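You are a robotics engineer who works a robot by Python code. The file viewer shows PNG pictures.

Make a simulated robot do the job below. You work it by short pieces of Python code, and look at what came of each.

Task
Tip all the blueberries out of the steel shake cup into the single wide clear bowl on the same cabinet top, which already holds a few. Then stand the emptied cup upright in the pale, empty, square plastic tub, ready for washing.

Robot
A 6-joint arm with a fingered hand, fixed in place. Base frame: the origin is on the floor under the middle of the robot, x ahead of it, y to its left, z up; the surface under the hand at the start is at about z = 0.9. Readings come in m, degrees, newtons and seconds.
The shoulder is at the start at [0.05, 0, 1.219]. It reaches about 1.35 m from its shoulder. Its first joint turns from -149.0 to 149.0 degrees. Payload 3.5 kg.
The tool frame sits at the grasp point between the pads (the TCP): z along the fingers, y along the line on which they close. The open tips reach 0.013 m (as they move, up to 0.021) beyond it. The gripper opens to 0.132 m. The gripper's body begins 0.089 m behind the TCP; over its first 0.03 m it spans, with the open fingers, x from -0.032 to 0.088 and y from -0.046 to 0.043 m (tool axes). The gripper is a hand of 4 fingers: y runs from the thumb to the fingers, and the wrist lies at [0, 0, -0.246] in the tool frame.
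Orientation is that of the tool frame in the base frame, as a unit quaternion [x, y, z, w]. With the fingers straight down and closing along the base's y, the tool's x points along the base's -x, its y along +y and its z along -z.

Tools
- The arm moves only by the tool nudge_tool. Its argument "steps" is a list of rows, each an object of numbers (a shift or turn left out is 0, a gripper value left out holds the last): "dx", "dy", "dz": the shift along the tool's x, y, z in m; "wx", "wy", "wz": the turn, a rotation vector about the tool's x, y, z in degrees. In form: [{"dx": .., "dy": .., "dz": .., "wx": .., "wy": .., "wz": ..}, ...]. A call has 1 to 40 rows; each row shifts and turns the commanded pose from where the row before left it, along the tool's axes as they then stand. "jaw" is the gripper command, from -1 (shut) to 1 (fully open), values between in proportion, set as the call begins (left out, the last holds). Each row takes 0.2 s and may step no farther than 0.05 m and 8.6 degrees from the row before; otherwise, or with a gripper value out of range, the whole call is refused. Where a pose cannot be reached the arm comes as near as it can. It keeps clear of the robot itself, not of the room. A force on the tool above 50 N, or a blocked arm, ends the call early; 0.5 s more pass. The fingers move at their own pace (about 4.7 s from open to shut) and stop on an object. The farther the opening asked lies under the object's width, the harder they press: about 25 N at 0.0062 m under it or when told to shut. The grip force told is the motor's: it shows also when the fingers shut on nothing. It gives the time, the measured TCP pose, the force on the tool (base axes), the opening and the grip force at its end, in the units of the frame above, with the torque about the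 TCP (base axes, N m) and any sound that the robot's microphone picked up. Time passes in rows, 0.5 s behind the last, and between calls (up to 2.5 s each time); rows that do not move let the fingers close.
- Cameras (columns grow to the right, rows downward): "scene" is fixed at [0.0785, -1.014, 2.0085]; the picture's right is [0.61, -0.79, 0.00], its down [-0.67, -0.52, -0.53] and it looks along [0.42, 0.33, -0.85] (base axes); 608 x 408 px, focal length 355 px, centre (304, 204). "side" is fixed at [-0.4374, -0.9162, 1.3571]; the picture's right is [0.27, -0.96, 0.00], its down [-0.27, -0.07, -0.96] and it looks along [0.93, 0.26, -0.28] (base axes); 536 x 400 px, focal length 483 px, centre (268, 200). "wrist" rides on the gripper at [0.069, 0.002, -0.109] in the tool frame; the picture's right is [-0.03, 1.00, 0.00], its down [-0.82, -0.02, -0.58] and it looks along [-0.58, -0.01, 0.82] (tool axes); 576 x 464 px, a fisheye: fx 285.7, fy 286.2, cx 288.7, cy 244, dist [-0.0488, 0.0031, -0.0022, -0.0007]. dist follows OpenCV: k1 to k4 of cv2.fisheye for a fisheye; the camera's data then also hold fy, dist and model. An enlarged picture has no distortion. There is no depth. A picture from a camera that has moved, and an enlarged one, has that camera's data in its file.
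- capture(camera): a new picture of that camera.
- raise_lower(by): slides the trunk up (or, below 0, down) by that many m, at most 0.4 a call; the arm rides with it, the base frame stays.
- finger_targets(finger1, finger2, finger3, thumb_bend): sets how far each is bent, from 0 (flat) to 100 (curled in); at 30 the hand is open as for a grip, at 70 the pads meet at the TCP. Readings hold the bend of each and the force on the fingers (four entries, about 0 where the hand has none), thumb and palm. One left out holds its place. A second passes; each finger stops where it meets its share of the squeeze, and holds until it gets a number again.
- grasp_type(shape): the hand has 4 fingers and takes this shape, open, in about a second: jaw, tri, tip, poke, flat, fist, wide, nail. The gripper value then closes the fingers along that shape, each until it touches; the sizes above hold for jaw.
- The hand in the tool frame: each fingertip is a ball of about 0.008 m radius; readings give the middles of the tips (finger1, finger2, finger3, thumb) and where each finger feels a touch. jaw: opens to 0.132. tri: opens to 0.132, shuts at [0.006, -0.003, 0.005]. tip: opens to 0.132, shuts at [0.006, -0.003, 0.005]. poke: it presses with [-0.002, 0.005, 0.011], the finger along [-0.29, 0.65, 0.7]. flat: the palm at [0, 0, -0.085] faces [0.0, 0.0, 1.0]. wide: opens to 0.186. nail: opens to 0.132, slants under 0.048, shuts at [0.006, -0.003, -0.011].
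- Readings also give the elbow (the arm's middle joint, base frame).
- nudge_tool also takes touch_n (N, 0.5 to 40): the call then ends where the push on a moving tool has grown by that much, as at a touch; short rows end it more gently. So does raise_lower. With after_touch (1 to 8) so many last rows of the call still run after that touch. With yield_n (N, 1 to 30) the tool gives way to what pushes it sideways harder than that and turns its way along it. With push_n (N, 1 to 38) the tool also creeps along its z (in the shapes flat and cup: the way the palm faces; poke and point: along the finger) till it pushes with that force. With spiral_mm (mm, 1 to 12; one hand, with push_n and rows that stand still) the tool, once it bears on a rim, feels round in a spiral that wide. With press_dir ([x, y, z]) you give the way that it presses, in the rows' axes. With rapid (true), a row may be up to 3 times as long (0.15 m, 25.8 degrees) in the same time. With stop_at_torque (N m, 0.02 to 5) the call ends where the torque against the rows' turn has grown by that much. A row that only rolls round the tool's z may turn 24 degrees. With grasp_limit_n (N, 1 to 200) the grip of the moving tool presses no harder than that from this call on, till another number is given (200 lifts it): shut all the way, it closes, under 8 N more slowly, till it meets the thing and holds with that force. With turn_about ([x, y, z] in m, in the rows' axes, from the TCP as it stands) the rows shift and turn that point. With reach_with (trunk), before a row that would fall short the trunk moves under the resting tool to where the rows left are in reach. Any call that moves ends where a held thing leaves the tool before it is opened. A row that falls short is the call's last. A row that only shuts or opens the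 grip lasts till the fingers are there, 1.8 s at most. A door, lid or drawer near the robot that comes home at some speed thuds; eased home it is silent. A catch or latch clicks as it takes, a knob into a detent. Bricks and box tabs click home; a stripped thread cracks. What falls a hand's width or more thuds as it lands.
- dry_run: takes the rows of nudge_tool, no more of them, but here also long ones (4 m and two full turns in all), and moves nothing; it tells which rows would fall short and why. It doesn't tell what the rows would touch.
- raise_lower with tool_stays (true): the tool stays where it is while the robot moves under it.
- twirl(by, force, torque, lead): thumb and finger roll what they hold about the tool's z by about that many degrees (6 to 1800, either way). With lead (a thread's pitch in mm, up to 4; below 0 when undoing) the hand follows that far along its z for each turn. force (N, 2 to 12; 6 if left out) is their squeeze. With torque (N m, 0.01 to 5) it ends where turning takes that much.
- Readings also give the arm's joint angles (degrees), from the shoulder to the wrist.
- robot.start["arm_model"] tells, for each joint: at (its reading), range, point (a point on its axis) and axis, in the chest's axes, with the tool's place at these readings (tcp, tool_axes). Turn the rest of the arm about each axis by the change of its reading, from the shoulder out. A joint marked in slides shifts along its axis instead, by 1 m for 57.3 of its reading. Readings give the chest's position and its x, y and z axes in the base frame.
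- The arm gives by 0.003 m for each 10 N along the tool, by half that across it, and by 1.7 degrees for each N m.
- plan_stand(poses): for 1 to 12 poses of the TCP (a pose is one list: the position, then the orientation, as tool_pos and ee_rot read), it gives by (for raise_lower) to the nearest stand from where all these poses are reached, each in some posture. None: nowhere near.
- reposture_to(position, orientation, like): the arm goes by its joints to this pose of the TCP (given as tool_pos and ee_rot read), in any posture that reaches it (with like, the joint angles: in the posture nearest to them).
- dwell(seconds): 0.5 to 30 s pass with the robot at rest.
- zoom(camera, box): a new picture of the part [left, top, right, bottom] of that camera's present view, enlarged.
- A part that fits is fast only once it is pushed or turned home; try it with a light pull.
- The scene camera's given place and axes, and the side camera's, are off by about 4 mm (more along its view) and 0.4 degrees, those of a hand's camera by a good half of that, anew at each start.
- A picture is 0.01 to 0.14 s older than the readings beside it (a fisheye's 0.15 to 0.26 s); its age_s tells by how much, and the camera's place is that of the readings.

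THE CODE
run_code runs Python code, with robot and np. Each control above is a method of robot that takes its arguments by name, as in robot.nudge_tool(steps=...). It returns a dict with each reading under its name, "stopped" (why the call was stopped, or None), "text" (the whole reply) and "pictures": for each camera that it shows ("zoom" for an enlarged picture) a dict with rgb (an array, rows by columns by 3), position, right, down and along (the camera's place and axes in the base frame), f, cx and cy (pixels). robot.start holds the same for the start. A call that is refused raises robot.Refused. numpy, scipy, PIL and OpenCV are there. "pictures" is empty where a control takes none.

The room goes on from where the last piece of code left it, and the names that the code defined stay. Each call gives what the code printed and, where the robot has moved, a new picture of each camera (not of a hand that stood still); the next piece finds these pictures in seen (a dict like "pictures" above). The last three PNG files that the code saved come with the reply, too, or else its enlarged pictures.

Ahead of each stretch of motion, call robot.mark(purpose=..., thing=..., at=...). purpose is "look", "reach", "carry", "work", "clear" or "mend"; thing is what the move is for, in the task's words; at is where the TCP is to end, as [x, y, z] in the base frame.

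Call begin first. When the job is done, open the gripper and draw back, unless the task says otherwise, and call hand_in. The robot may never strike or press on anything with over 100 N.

Request:
begin()

```text
The code runs in /workdir/runs/start0.
time_s: 0.0
tool_pos: [0.7826, 0.1101, 0.9728]
ee_rot: [-0.001, 1.0, 0.0, 0.0]
force: [-0.3, -0.6, -0.3]
wrist_torque: [-0.03, -0.03, -0.03]
gripper_width: 0.132
gripper_force: 0.0
shape: jaw
bend: [30.0, 30.0, 30.0, 30.0]
finger forces: [0.1, 0.0, 0.0, 0.0, 0.0, 0.0]
fingertips: [[0.0177, 0.0735, 0.0051], [-0.0178, 0.0743, 0.0048], [-0.0183, -0.074, 0.0049], [0.0183, -0.0746, 0.0049]]
joint angles: [-8.5, 0.0, 6.8, 8.1, 0.0, -90.0, -81.5]
elbow: [0.6815, 0.0915, 1.2202]
trunk travel left (down, up): [-0.884, 0.086]
chest position: [-0.001, 0.0013, 1.2185]
chest axes: [[1.0, 0.0, 0.0], [0.0, 1.0, 0.0], [0.0, 0.0, 1.0]]
at 0 s; pictures: scene, wrist, side
```

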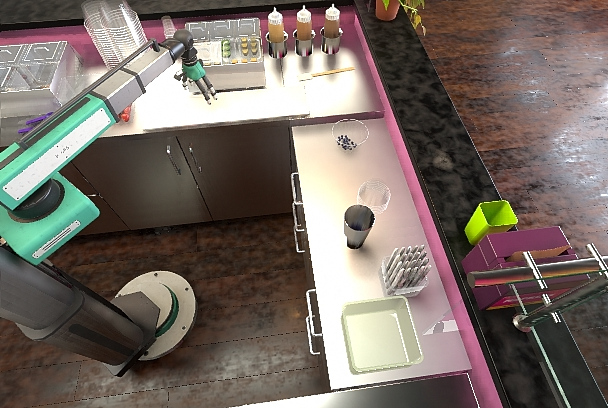

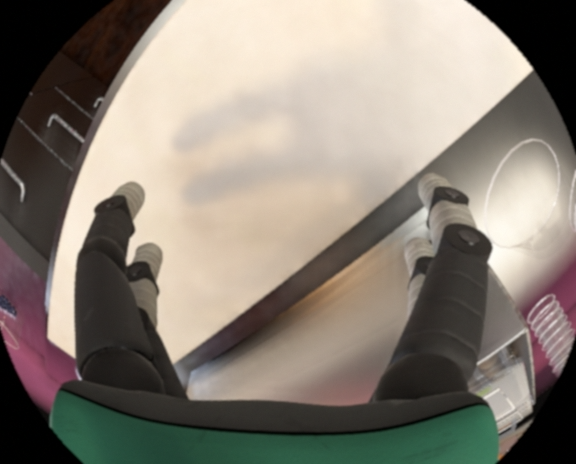

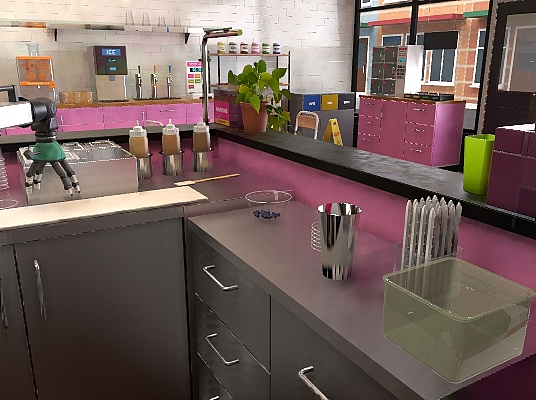

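```python
import json
print({k:(v if k!='pictures' else None) for k,v in robot.start.items()})
for c,p in robot.start['pictures'].items():
    print(c,{k:v for k,v in p.items() if k!='rgb'})
z1=robot.zoom(camera='scene',box=[300,100,440,260])
z2=robot.zoom(camera='side',box=[230,170,390,290])
z3=robot.zoom(camera='scene',box=[310,230,470,390])
```

```text
{'stopped': None, 'text': 'time_s: 0.0\ntool_pos: [0.7826, 0.1101, 0.9728]\nee_rot: [-0.001, 1.0, 0.0, 0.0]\nforce: [-0.3, -0.6, -0.3]\nwrist_torque: [-0.03, -0.03, -0.03]\ngripper_width: 0.132\ngripper_force: 0.0\nshape: jaw\nbend: [30.0, 30.0, 30.0, 30.0]\nfinger forces: [0.1, 0.0, 0.0, 0.0, 0.0, 0.0]\nfingertips: [[0.0177, 0.0735, 0.0051], [-0.0178, 0.0743, 0.0048], [-0.0183, -0.074, 0.0049], [0.0183, -0.0746, 0.0049]]\njoint angles: [-8.5, 0.0, 6.8, 8.1, 0.0, -90.0, -81.5]\nelbow: [0.6815, 0.0915, 1.2202]\ntrunk travel left (down, up): [-0.884, 0.086]\nchest position: [-0.001, 0.0013, 1.2185]\nchest axes: [[1.0, 0.0, 0.0], [0.0, 1.0, 0.0], [0.0, 0.0, 1.0]]', 'time_s': 0.0, 'tool_pos': [0.7826, 0.1101, 0.9728], 'ee_rot': [-0.001, 1.0, 0.0, 0.0], 'force': [-0.3, -0.6, -0.3], 'wrist_torque': [-0.03, -0.03, -0.03], 'gripper_width': 0.132, 'gripper_force': 0.0, 'shape': 'jaw', 'bend': [30.0, 30.0, 30.0, 30.0], 'finger forces': [0.1, 0.0, 0.0, 0.0, 0.0, 0.0], 'fingertips': [[0.0177, 0.0735, 0.0051], [-0.0178, 0.0743, 0.0048], [-0.0183, -0.074, 0.0049], [0.0183, -0.0746, 0.0049]], 'joint angles': [-8.5, 0.0, 6.8, 8.1, 0.0, -90.0, -81.5], 'elbow': [0.6815, 0.0915, 1.2202], 'trunk travel left (down, up)': [-0.884, 0.086], 'chest position': [-0.001, 0.0013, 1.2185], 'chest axes': [[1.0, 0.0, 0.0], [0.0, 1.0, 0.0], [0.0, 0.0, 1.0]], 'pictures': None, 'arm_model': {'at': [-8.55, 0.01, 6.85, 8.07, -0.01, -90.0, -81.46], 'range':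 [[-147.0, 147.0], [0.0, 0.0], [0.0, 18.0], [0.0, 18.0], [-164.0, 164.0], [-115.0, 115.0], [-172.0, 172.0]], 'point': [[0.05, 0.0, -0.11], [0.05, 0.0, 0.0], [0.5242, 0.0712, 0.0], [0.6832, 0.0951, 0.0], [0.6832, 0.0951, 0.0], [0.7821, 0.11, 0.0], [0.7821, 0.11, -0.065]], 'axis': [[0.0, 0.0, -1.0], [0.0, 0.0, 0.0], [0.9889, 0.1486, 0.0], [0.9889, 0.1486, 0.0], [0.9889, 0.1486, 0.0], [0.1486, -0.9889, 0.0001], [0.0, -0.0001, -1.0]], 'slides': [False, False, True, True, False, False, False], 'tcp': [0.7821, 0.11, -0.2463], 'tool_axes': [[-1.0, 0.0, 0.0], [0.0, 1.0, -0.0001], [0.0, -0.0001, -1.0]]}}
scene {'position': array([ 0.0785, -1.014 ,  2.0085]), 'right': array([ 0.6133, -0.7898,  0.    ]), 'down': array([-0.6688, -0.5194, -0.532 ]), 'along': array([ 0.4202,  0.3263, -0.8468]), 'f': 355.1, 'cx': 304.0, 'cy': 204.0, 'age_s': 0.077}
wrist {'position': array([0.7125, 0.1113, 1.0821]), 'right': array([ 2.580e-02,  9.997e-01, -8.000e-04]), 'down': array([ 0.8158, -0.0206,  0.5781]), 'along': array([ 0.5779, -0.0156, -0.8159]), 'f': 285.7, 'cx': 288.7, 'cy': 244.0, 'fy': 286.2, 'dist': array([-0.0488,  0.0031, -0.0022, -0.0007]), 'model': 'fisheye', 'age_s': 0.232}
side {'position': array([-0.4374, -0.9162,  1.3571]), 'right': array([ 0.2662, -0.9639,  0.    ]), 'down': array([-0.2674, -0.0738, -0.9608]), 'along': array([ 0.9261,  0.2558, -0.2774]), 'f': 482.7, 'cx': 268.0, 'cy': 200.0, 'age_s': 0.071}
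at 0 s; pictures: 002_zoom.png, 003_zoom.png, 004_zoom.png
```

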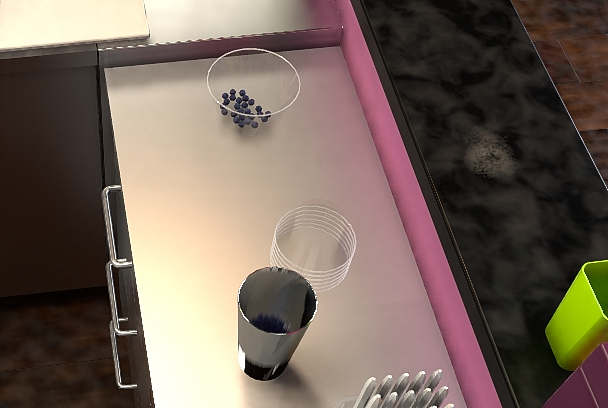

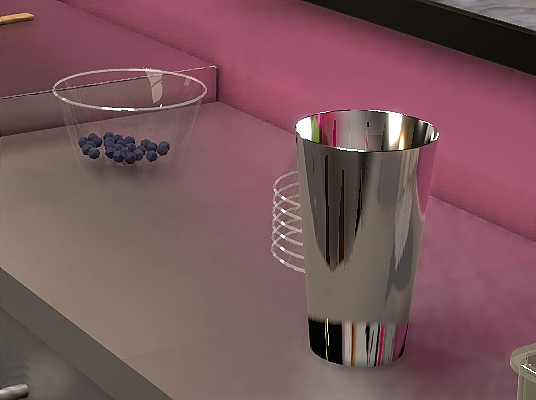

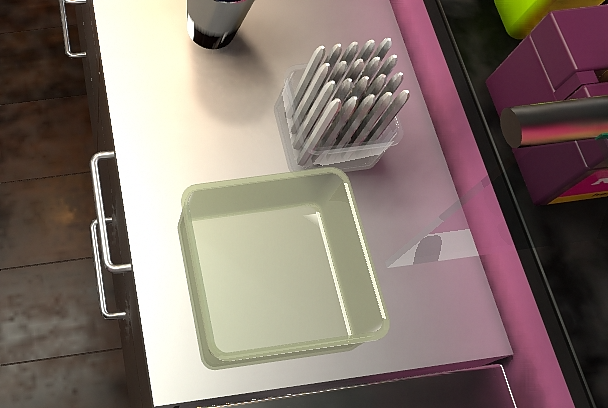

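```python
from PIL import Image
Z={}
def zz(name,cam,box):
    r=robot.zoom(camera=cam,box=box); p=r['pictures']['zoom']; Z[name]=p
    print(name,p['rgb'].shape,{k:v for k,v in p.items() if k!='rgb'})
    return p
def save(name,p,s=2):
    im=Image.fromarray(p['rgb']); im=im.resize((im.width*s,im.height*s),Image.LANCZOS); im.save(name+'.png')
save('cup_scene',zz('cup_scene','scene',[315,195,405,255]))
save('cup_side',zz('cup_side','side',[280,195,400,285]))
```

```text
cup_scene (408, 608, 3) {'position': array([ 0.0785, -1.014 ,  2.0085]), 'right': array([ 0.6133, -0.7898,  0.    ]), 'down': array([-0.6688, -0.5194, -0.532 ]), 'along': array([ 0.4202,  0.3263, -0.8468]), 'f': 2398.9, 'cx': -74.3, 'cy': 62.1, 'age_s': 0.077}
cup_side (400, 536, 3) {'position': array([-0.4374, -0.9162,  1.3571]), 'right': array([ 0.2662, -0.9639,  0.    ]), 'down': array([-0.2674, -0.0738, -0.9608]), 'along': array([ 0.9261,  0.2558, -0.2774]), 'f': 2145.3, 'cx': -52.0, 'cy': 22.2, 'age_s': 0.071}
at 0 s; pictures: cup_scene.png, cup_side.png
```

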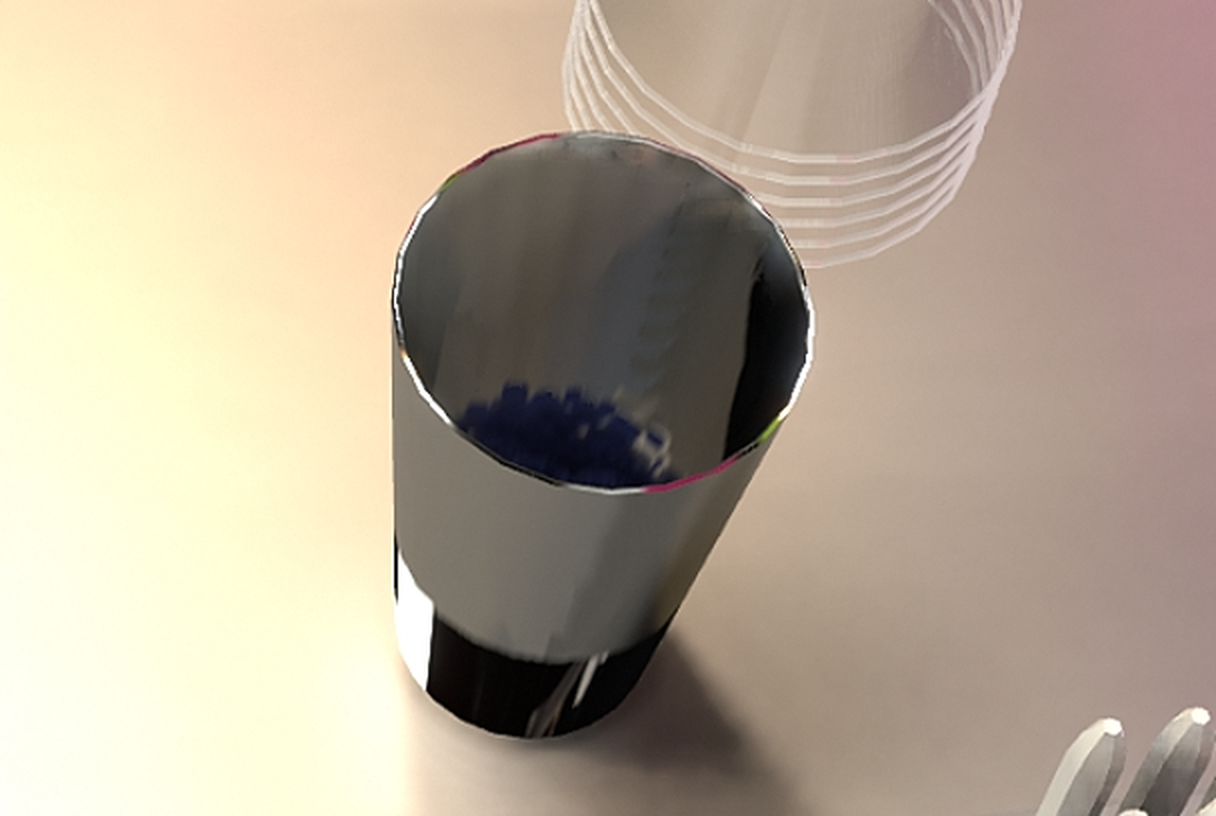

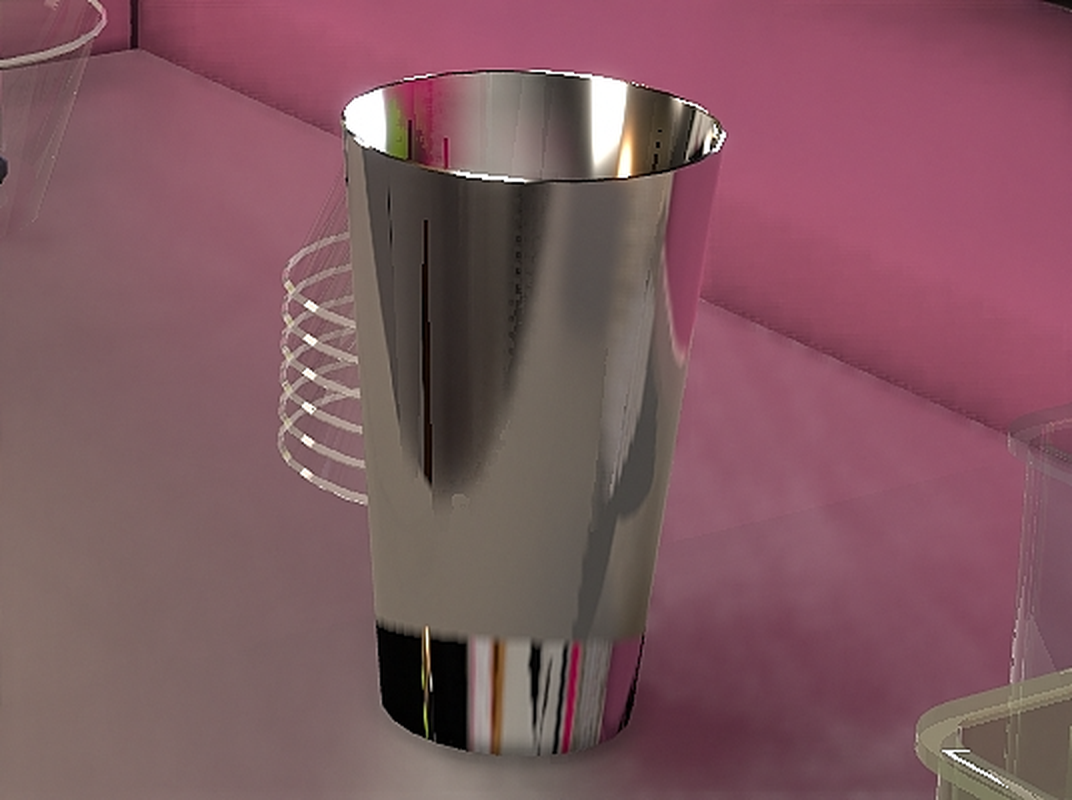

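```python
save('bowl_scene',zz('bowl_scene','scene',[305,105,395,165]))
save('bowl_side',zz('bowl_side','side',[225,175,315,242]))
save('stack_scene',zz('stack_scene','scene',[330,160,420,220]))
```

```text
bowl_scene (408, 608, 3) {'position': array([ 0.0785, -1.014 ,  2.0085]), 'right': array([ 0.6133, -0.7898,  0.    ]), 'down': array([-0.6688, -0.5194, -0.532 ]), 'along': array([ 0.4202,  0.3263, -0.8468]), 'f': 2398.9, 'cx': -6.8, 'cy': 670.1, 'age_s': 0.077}
bowl_side (400, 536, 3) {'position': array([-0.4374, -0.9162,  1.3571]), 'right': array([ 0.2662, -0.9639,  0.    ]), 'down': array([-0.2674, -0.0738, -0.9608]), 'along': array([ 0.9261,  0.2558, -0.2774]), 'f': 2874.7, 'cx': 256.1, 'cy': 149.4, 'age_s': 0.071}
stack_scene (408, 608, 3) {'position': array([ 0.0785, -1.014 ,  2.0085]), 'right': array([ 0.6133, -0.7898,  0.    ]), 'down': array([-0.6688, -0.5194, -0.532 ]), 'along': array([ 0.4202,  0.3263, -0.8468]), 'f': 2398.9, 'cx': -175.6, 'cy': 298.6, 'age_s': 0.077}
at 0 s; pictures: bowl_scene.png, bowl_side.png, stack_scene.png
```

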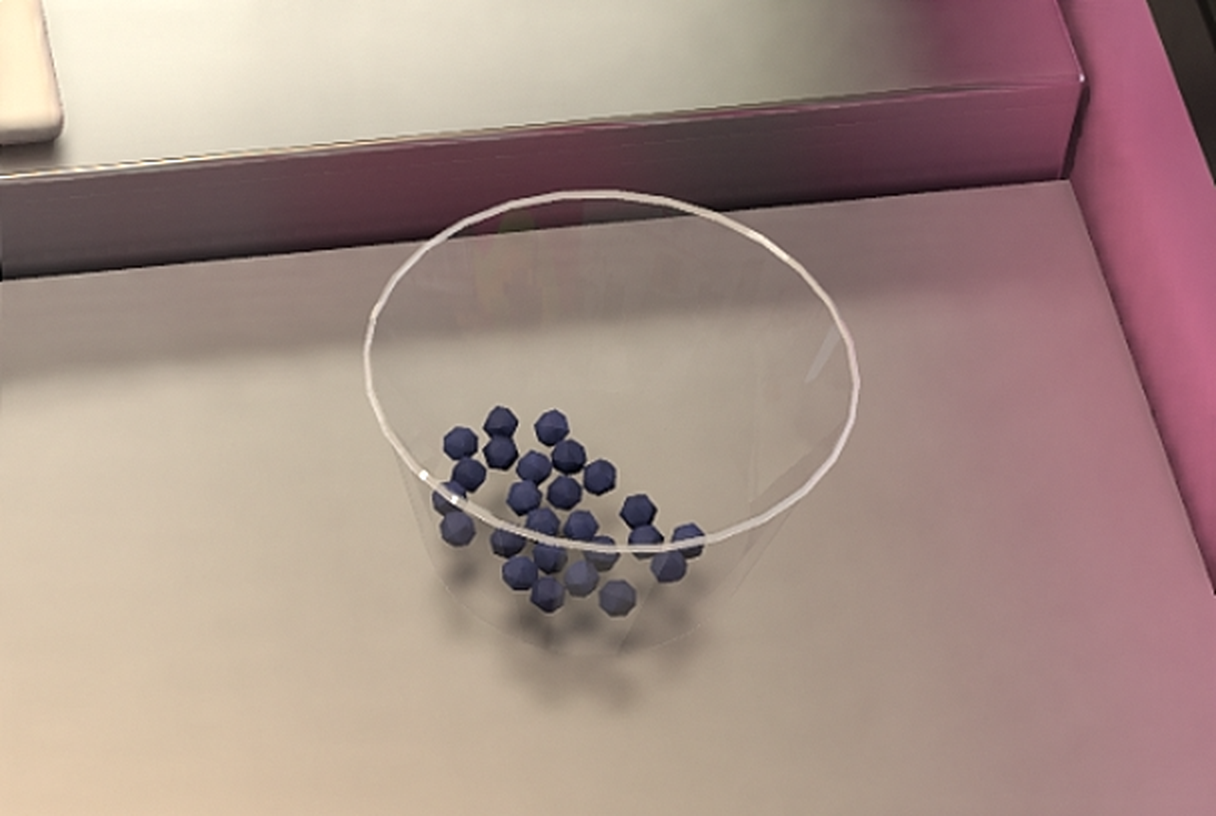

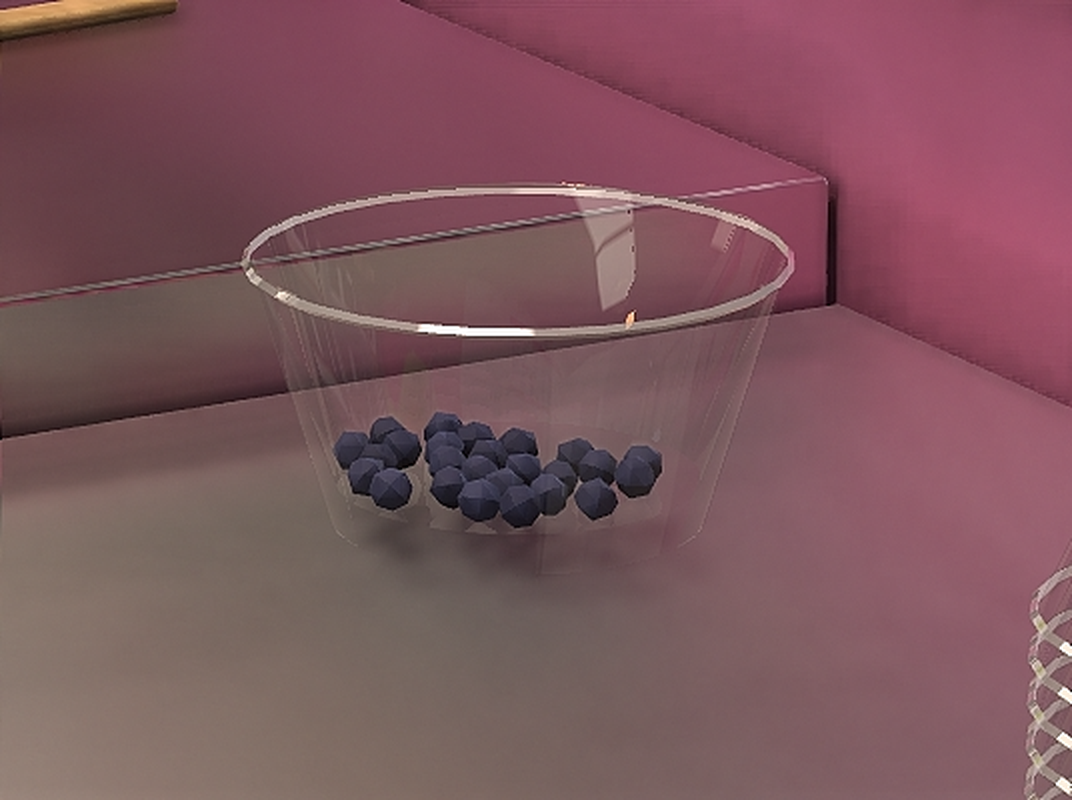

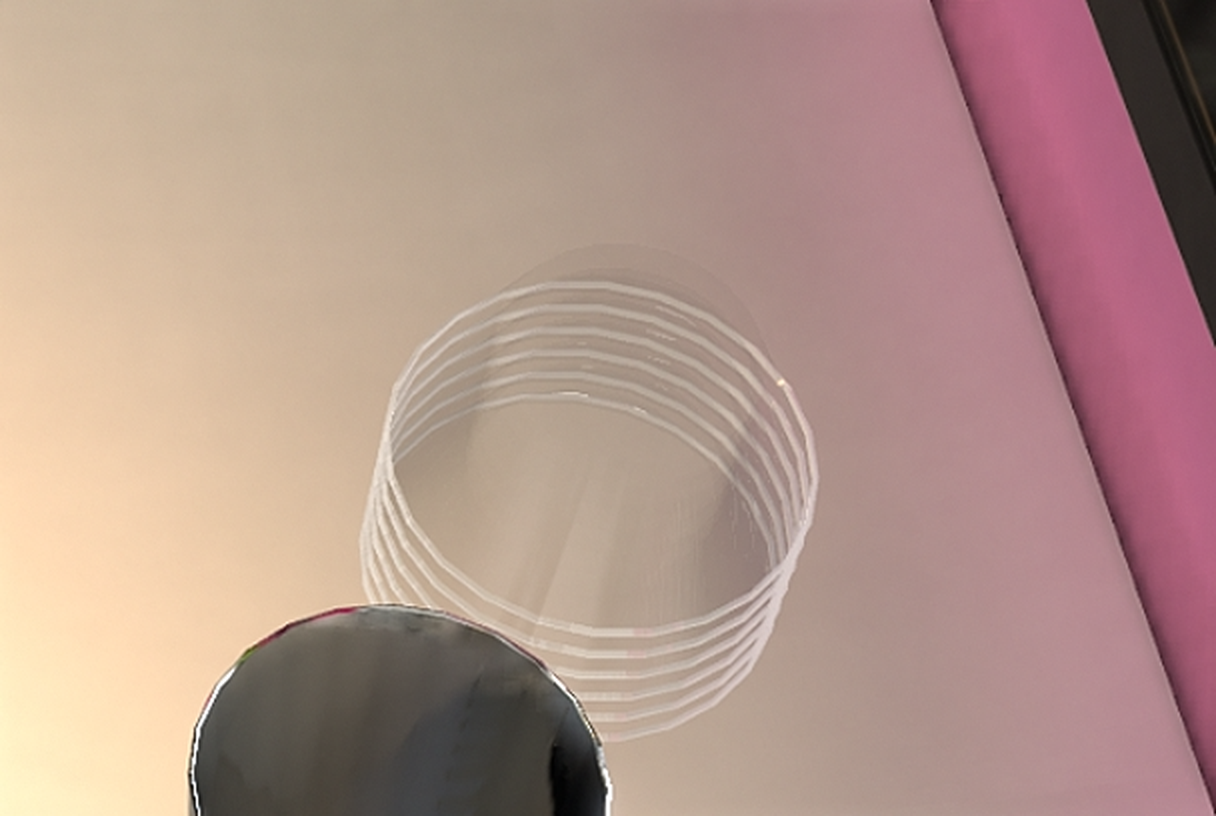

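```python
save('tub_scene',zz('tub_scene','scene',[310,285,460,385]))
save('tub_side',zz('tub_side','side',[350,245,536,390]))
save('straw_side',zz('straw_side','side',[350,185,510,305]))
```

```text
tub_scene (408, 608, 3) {'position': array([ 0.0785, -1.014 ,  2.0085]), 'right': array([ 0.6133, -0.7898,  0.    ]), 'down': array([-0.6688, -0.5194, -0.532 ]), 'along': array([ 0.4202,  0.3263, -0.8468]), 'f': 1439.3, 'cx': -24.3, 'cy': -327.0, 'age_s': 0.077}
tub_side (400, 536, 3) {'position': array([-0.4374, -0.9162,  1.3571]), 'right': array([ 0.2662, -0.9639,  0.    ]), 'down': array([-0.2674, -0.0738, -0.9608]), 'along': array([ 0.9261,  0.2558, -0.2774]), 'f': 1331.6, 'cx': -203.3, 'cy': -124.1, 'age_s': 0.071}
straw_side (400, 536, 3) {'position': array([-0.4374, -0.9162,  1.3571]), 'right': array([ 0.2662, -0.9639,  0.    ]), 'down': array([-0.2674, -0.0738, -0.9608]), 'along': array([ 0.9261,  0.2558, -0.2774]), 'f': 1609.0, 'cx': -272.0, 'cy': 50.0, 'age_s': 0.071}
at 0 s; pictures: tub_scene.png, tub_side.png, straw_side.png
```

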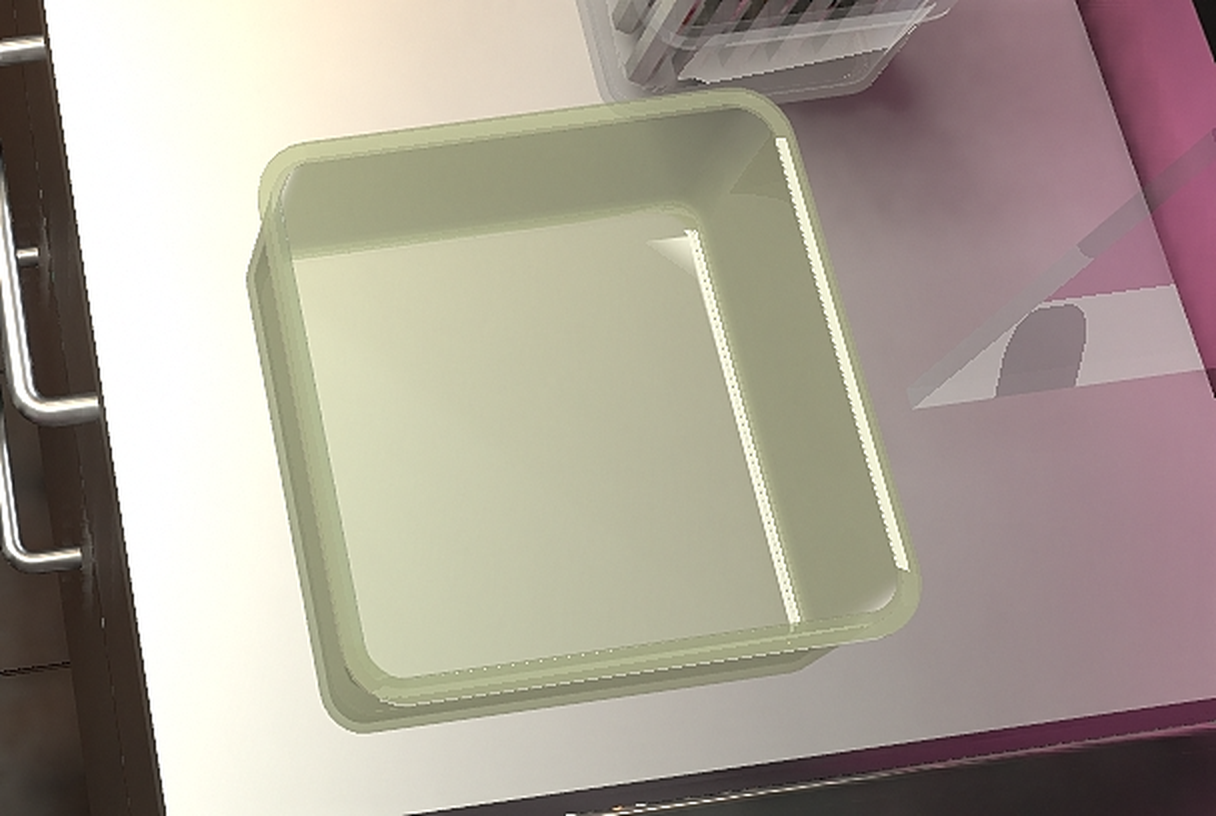

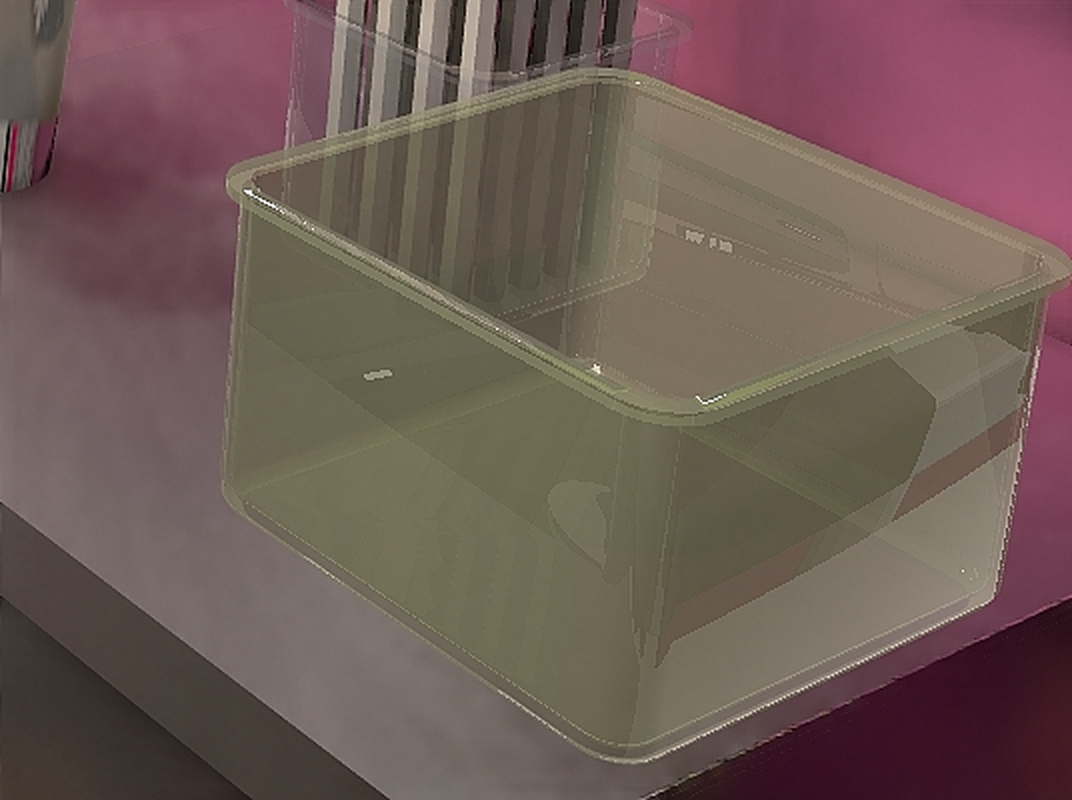

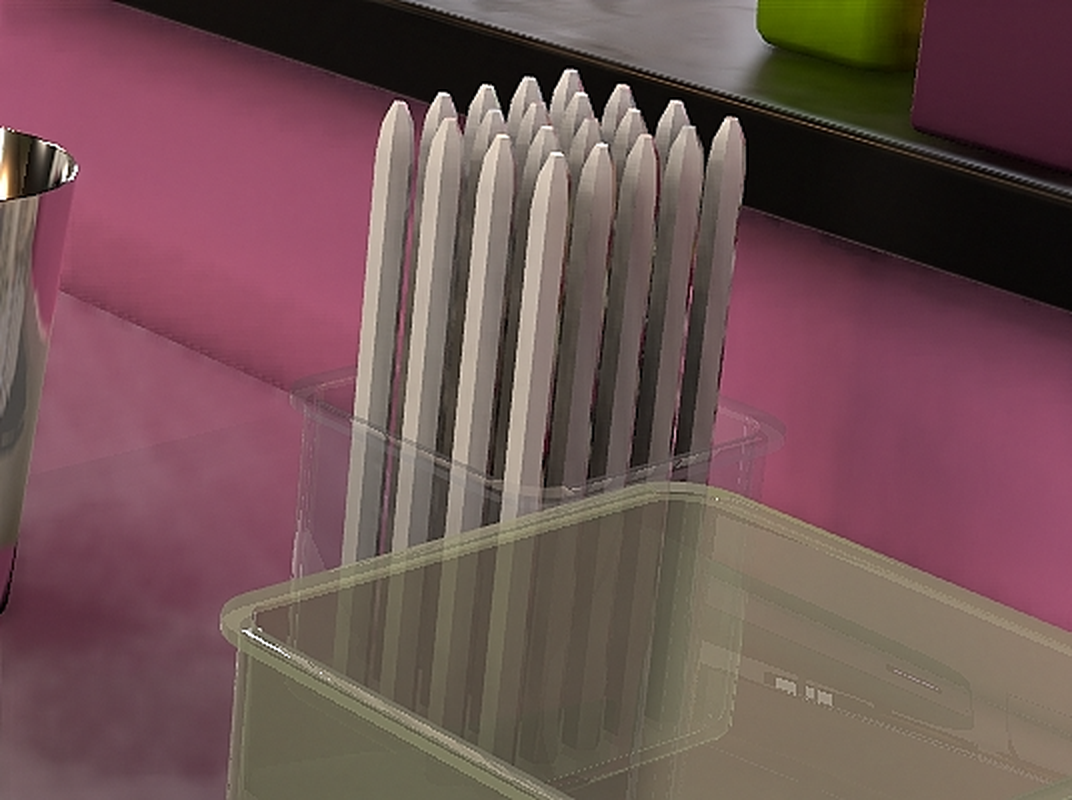

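```python
from scipy.optimize import least_squares
from scipy.spatial.transform import Rotation as Rot, Slerp
np.set_printoptions(precision=4,suppress=True,linewidth=160)
def ray(p,u,v,s=1):
    u=u/s;v=v/s
    d=np.array(p['along'])+(u-p['cx'])/p['f']*np.array(p['right'])+(v-p['cy'])/p['f']*np.array(p['down'])
    return np.array(p['position']),d/np.linalg.norm(d)
def onz(p,u,v,z,s=1):
    o,d=ray(p,u,v,s); return o+d*(z-o[2])/d[2]
def proj(p,X,s=1):
    d=np.atleast_2d(X)-p['position']; zc=d@p['along']
    return np.c_[p['cx']+p['f']*(d@p['right'])/zc,p['cy']+p['f']*(d@p['down'])/zc]*s
def tri(*rays):
    A=np.zeros((3,3));b=np.zeros(3)
    for o,d in rays:
        M=np.eye(3)-np.outer(d,d);A+=M;b+=M@o
    X=np.linalg.solve(A,b)
    return X,[round(float(np.linalg.norm(np.cross(X-o,d))),4) for o,d in rays]
def circ(c,n=720):
    t=np.linspace(0,2*np.pi,n);return np.c_[c[0]+c[3]*np.cos(t),c[1]+c[3]*np.sin(t),np.full(n,c[2])]
def fitc(obs,x0):
    def res(c):
        r=[]
        for p,pts,s in obs:
            q=proj(p,circ(c,3000),s)
            for pt in pts: r.append(np.min(np.linalg.norm(q-pt,axis=1))/(p['f']*s)*1000)
        return r
    # start from planar residual
    def res0(c):
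        r=[]
        for p,pts,s in obs:
            for pt in pts: r.append((np.linalg.norm(onz(p,*pt,c[2],s)[:2]-c[:2])-c[3])*1000)
        return r
    o=least_squares(res0,x0); o2=least_squares(res,o.x,diff_step=1e-4)
    return o2.x,np.sqrt(np.mean(o2.fun**2)),o.x
cup_rim_sc=[(396,290),(415,220),(460,170),(520,140),(590,132),(680,148),(750,197),(795,255),(812,320),(800,390),(760,440),(700,478),(620,491),(540,478),(460,432),(410,365)]
cup_rim_sd=[(343,118),(380,89),(450,74),(530,70),(610,78),(690,101),(727,135),(690,163),(620,178),(540,181),(450,172),(380,152)]
print('cup rim',fitc([(Z['cup_scene'],cup_rim_sc,2),(Z['cup_side'],cup_rim_sd,2)],[.6,-.8,1.0,.05]))
cup_b_sc=[(400,650),(425,695),(470,727),(530,740),(590,728),(635,700)]
cup_b_sd=[(382,705),(410,735),(460,750),(520,756),(580,750),(625,730)]
print('cup base',fitc([(Z['cup_scene'],cup_b_sc,2),(Z['cup_side'],cup_b_sd,2)],[.65,-.8,.85,.03]))
b_sc=[(367,355),(385,290),(440,238),(510,205),(595,194),(700,212),(780,255),(835,315),(856,385),(835,460),(770,515),(700,542),(630,549),(540,537),(460,502),(395,440)]
b_sd=[(246,262),(290,221),(380,198),(520,188),(650,197),(745,222),(792,262),(750,298),(650,323),(520,332),(400,325),(300,301)]
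print('bowl rim',fitc([(Z['bowl_scene'],b_sc,2),(Z['bowl_side'],b_sd,2)],[.9,-.5,.9,.07]))
print('bowl base',fitc([(Z['bowl_scene'],[(445,585),(500,630),(560,650),(620,652),(700,625)],2),(Z['bowl_side'],[(337,530),(355,545),(540,574),(680,548),(697,533)],2)],[.9,-.5,.85,.05]))
st_sc=[(391,430),(420,350),(500,297),(590,285),(700,318),(782,383),(815,470),(790,560),(720,615),(630,633),(530,615),(440,560)]
st_sd=[(285,280),(300,255),(345,237),(310,305),(350,322)]
print('stack top ring',fitc([(Z['stack_scene'],st_sc,2),(Z['cup_side'],st_sd,2)],[.75,-.7,.9,.05]))
print('counter corner',tri(ray(Z['bowl_scene'],1068,180,2),ray(Z['bowl_side'],836,305,2)))
print('upper corner',tri(ray(Z['bowl_scene'],1081,77,2),ray(Z['bowl_side'],826,179,2)))
print('berry',tri(ray(Z['bowl_scene'],618,598,2),ray(Z['bowl_side'],596,498,2)))
print('berry',tri(ray(Z['bowl_scene'],457,529,2),ray(Z['bowl_side'],390,489,2)))
for a,b in [((272,155),(228,180)),((775,100),(605,68)),((910,625),(1072,265)),((372,695),(680,424))]:
    print('tub rim',tri(ray(Z['tub_scene'],*a,2),ray(Z['tub_side'],*b,2)))
print('tub base',tri(ray(Z['tub_scene'],338,724,2),ray(Z['tub_side'],625,765,2)))
save('straw_scene',zz('straw_scene','scene',[355,235,460,305]))
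save('ov_scene',zz('ov_scene','scene',[250,100,608,400]))
save('hand_side',zz('hand_side','side',[0,80,160,220]))
```

```text
cup rim (array([ 0.6338, -0.8039,  1.0273,  0.0501]), np.float64(3.310263603765698), array([ 0.6326, -0.8015,  1.0287,  0.0492]))
cup base (array([ 0.6473, -0.7993,  0.8673,  0.0499]), np.float64(2.2938101872845595), array([ 0.6455, -0.7968,  0.8678,  0.0494]))
bowl rim (array([ 0.9968, -0.5352,  0.9406,  0.0738]), np.float64(2.664132160299881), array([ 0.9959, -0.532 ,  0.9402,  0.0727]))
bowl base (array([-519.452 , -160.1048,    0.8668,  544.327 ]), np.float64(24.605194652766198), array([-519.3724, -160.3149,    0.8749,  544.2993]))
stack top ring (array([ 0.8145, -0.7673,  0.9189,  0.0602]), np.float64(3.4248983733913736), array([ 0.8125, -0.767 ,  0.921 ,  0.0603]))
counter corner (array([ 1.2286, -0.568 ,  0.8624]), [0.0086, 0.0086])
upper corner (array([ 1.2327, -0.5626,  0.9013]), [0.0078, 0.0078])
berry (array([ 0.9706, -0.5587,  0.8804]), [0.0083, 0.0083])
berry (array([ 0.9632, -0.5036,  0.8804]), [0.0081, 0.0081])
tub rim (array([ 0.3895, -0.9111,  0.9789]), [0.0074, 0.0074])
tub rim (array([ 0.5182, -1.041 ,  0.9806]), [0.0104, 0.0104])
tub rim (array([ 0.3907, -1.1636,  0.9821]), [0.0093, 0.0093])
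tub rim (array([ 0.2641, -1.0371,  0.9794]), [0.0076, 0.0076])
tub base (array([ 0.2689, -1.0354,  0.8666]), [0.0082, 0.0082])
straw_scene (408, 608, 3) {'position': array([ 0.0785, -1.014 ,  2.0085]), 'right': array([ 0.6133, -0.7898,  0.    ]), 'down': array([-0.6688, -0.5194, -0.532 ]), 'along': array([ 0.4202,  0.3263, -0.8468]), 'f': 2056.2, 'cx': -295.3, 'cy': -178.2, 'age_s': 0.077}
ov_scene (408, 608, 3) {'position': array([ 0.0785, -1.014 ,  2.0085]), 'right': array([ 0.6133, -0.7898,  0.    ]), 'down': array([-0.6688, -0.5194, -0.532 ]), 'along': array([ 0.4202,  0.3263, -0.8468]), 'f': 482.9, 'cx': 194.6, 'cy': 141.4, 'age_s': 0.077}
hand_side (400, 536, 3) {'position': array([-0.4374, -0.9162,  1.3571]), 'right': array([ 0.2662, -0.9639,  0.    ]), 'down': array([-0.2674, -0.0738, -0.9608]), 'along': array([ 0.9261,  0.2558, -0.2774]), 'f': 1379.1, 'cx': 765.7, 'cy': 342.9, 'age_s': 0.071}
at 0 s; pictures: straw_scene.png, ov_scene.png, hand_side.png
```

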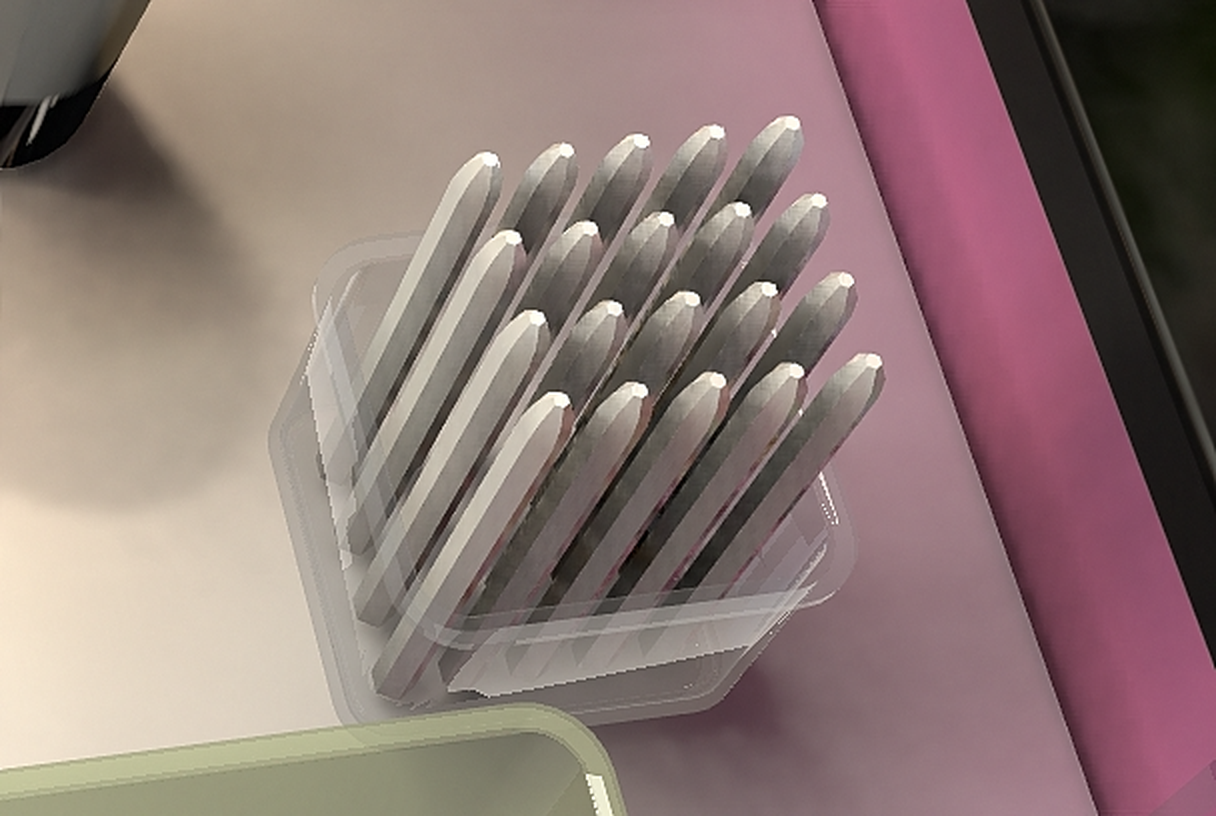

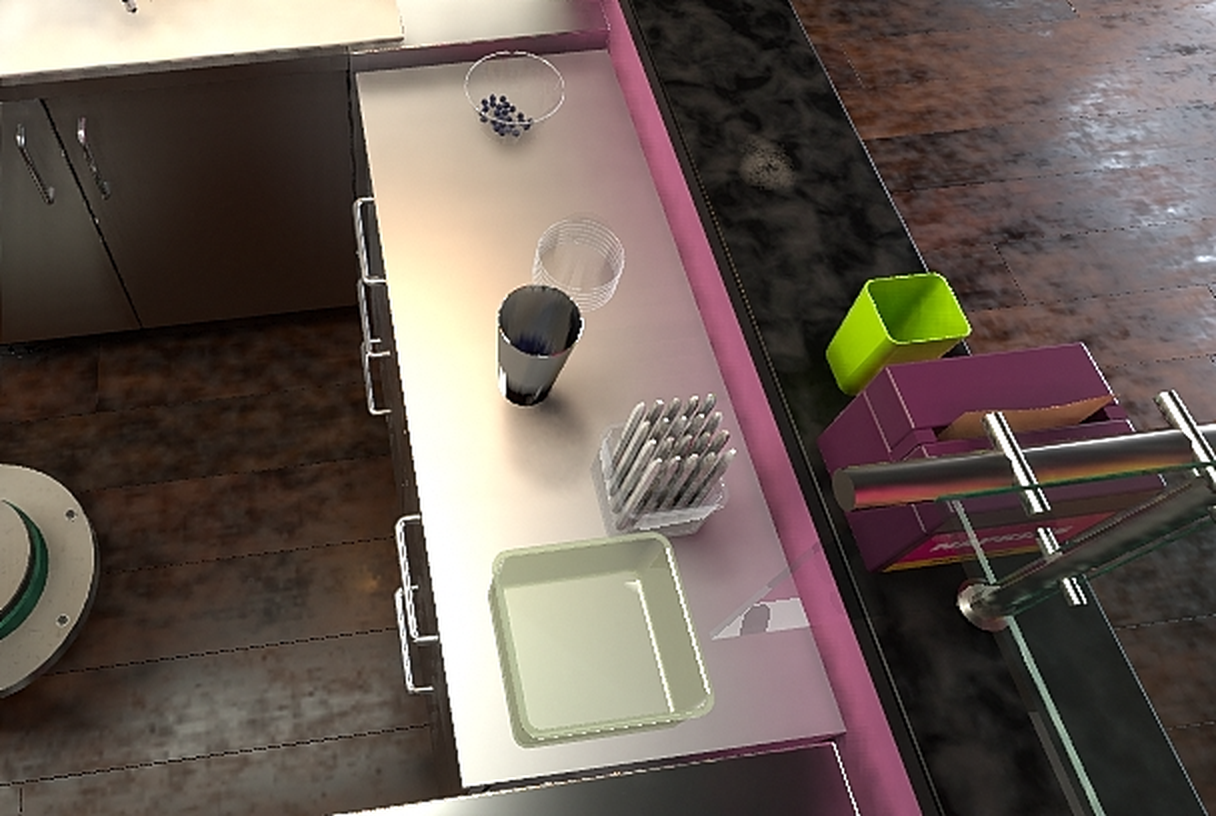

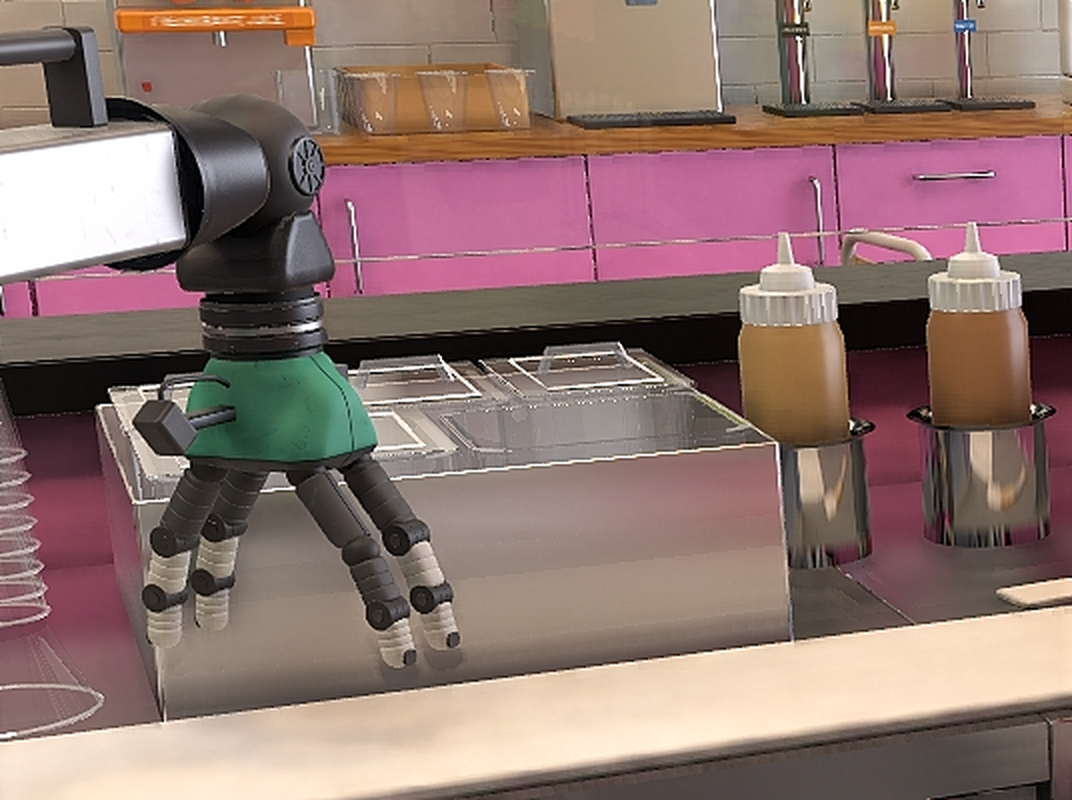

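```python
import cv2
def pose(r): return np.array(r['tool_pos']),Rot.from_quat(r['ee_rot'])
def tips(r):
    p,R=pose(r); return p+R.apply(np.array(r['fingertips']))
def draw(name,p,pts=None,s=2,lines=None):
    im=cv2.resize(p['rgb'],None,fx=s,fy=s,interpolation=cv2.INTER_LANCZOS4).copy()
    if pts is not None:
        for q in proj(p,pts,s):
            cv2.drawMarker(im,(int(round(q[0])),int(round(q[1]))),(255,0,0),cv2.MARKER_CROSS,10,1)
    for L in (lines or []):
        cv2.polylines(im,[np.round(proj(p,L,s)).astype(np.int32)],False,(0,255,0),1)
    Image.fromarray(im).save(name+'.png')
T0=tips(robot.start); print(T0)
p=zz('tip_scene','scene',[160,55,250,115]); draw('tip_scene',p,T0); print(proj(p,T0,2))
p=zz('tip_side','side',[5,145,95,212]); draw('tip_side',p,T0); print(proj(p,T0,2))
```

```text
[[0.7648 0.1836 0.9677]
 [0.8003 0.1844 0.968 ]
 [0.801  0.0361 0.9679]
 [0.7644 0.0355 0.9679]]
tip_scene (408, 608, 3) {'position': array([ 0.0785, -1.014 ,  2.0085]), 'right': array([ 0.6133, -0.7898,  0.    ]), 'down': array([-0.6688, -0.5194, -0.532 ]), 'along': array([ 0.4202,  0.3263, -0.8468]), 'f': 2398.9, 'cx': 972.8, 'cy': 1007.9, 'age_s': 0.077}
[[331.5815 394.6547]
 [411.1011 335.8696]
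 [732.3428 523.5472]
 [650.2811 586.938 ]]
tip_side (400, 536, 3) {'position': array([-0.4374, -0.9162,  1.3571]), 'right': array([ 0.2662, -0.9639,  0.    ]), 'down': array([-0.2674, -0.0738, -0.9608]), 'along': array([ 0.9261,  0.2558, -0.2774]), 'f': 2874.7, 'cx': 1566.3, 'cy': 328.0, 'age_s': 0.071}
[[301.0469 547.02  ]
 [394.1565 512.505 ]
 [875.4928 550.4884]
 [787.2849 586.6511]]
at 0 s; pictures: tip_scene.png, tip_side.png
```

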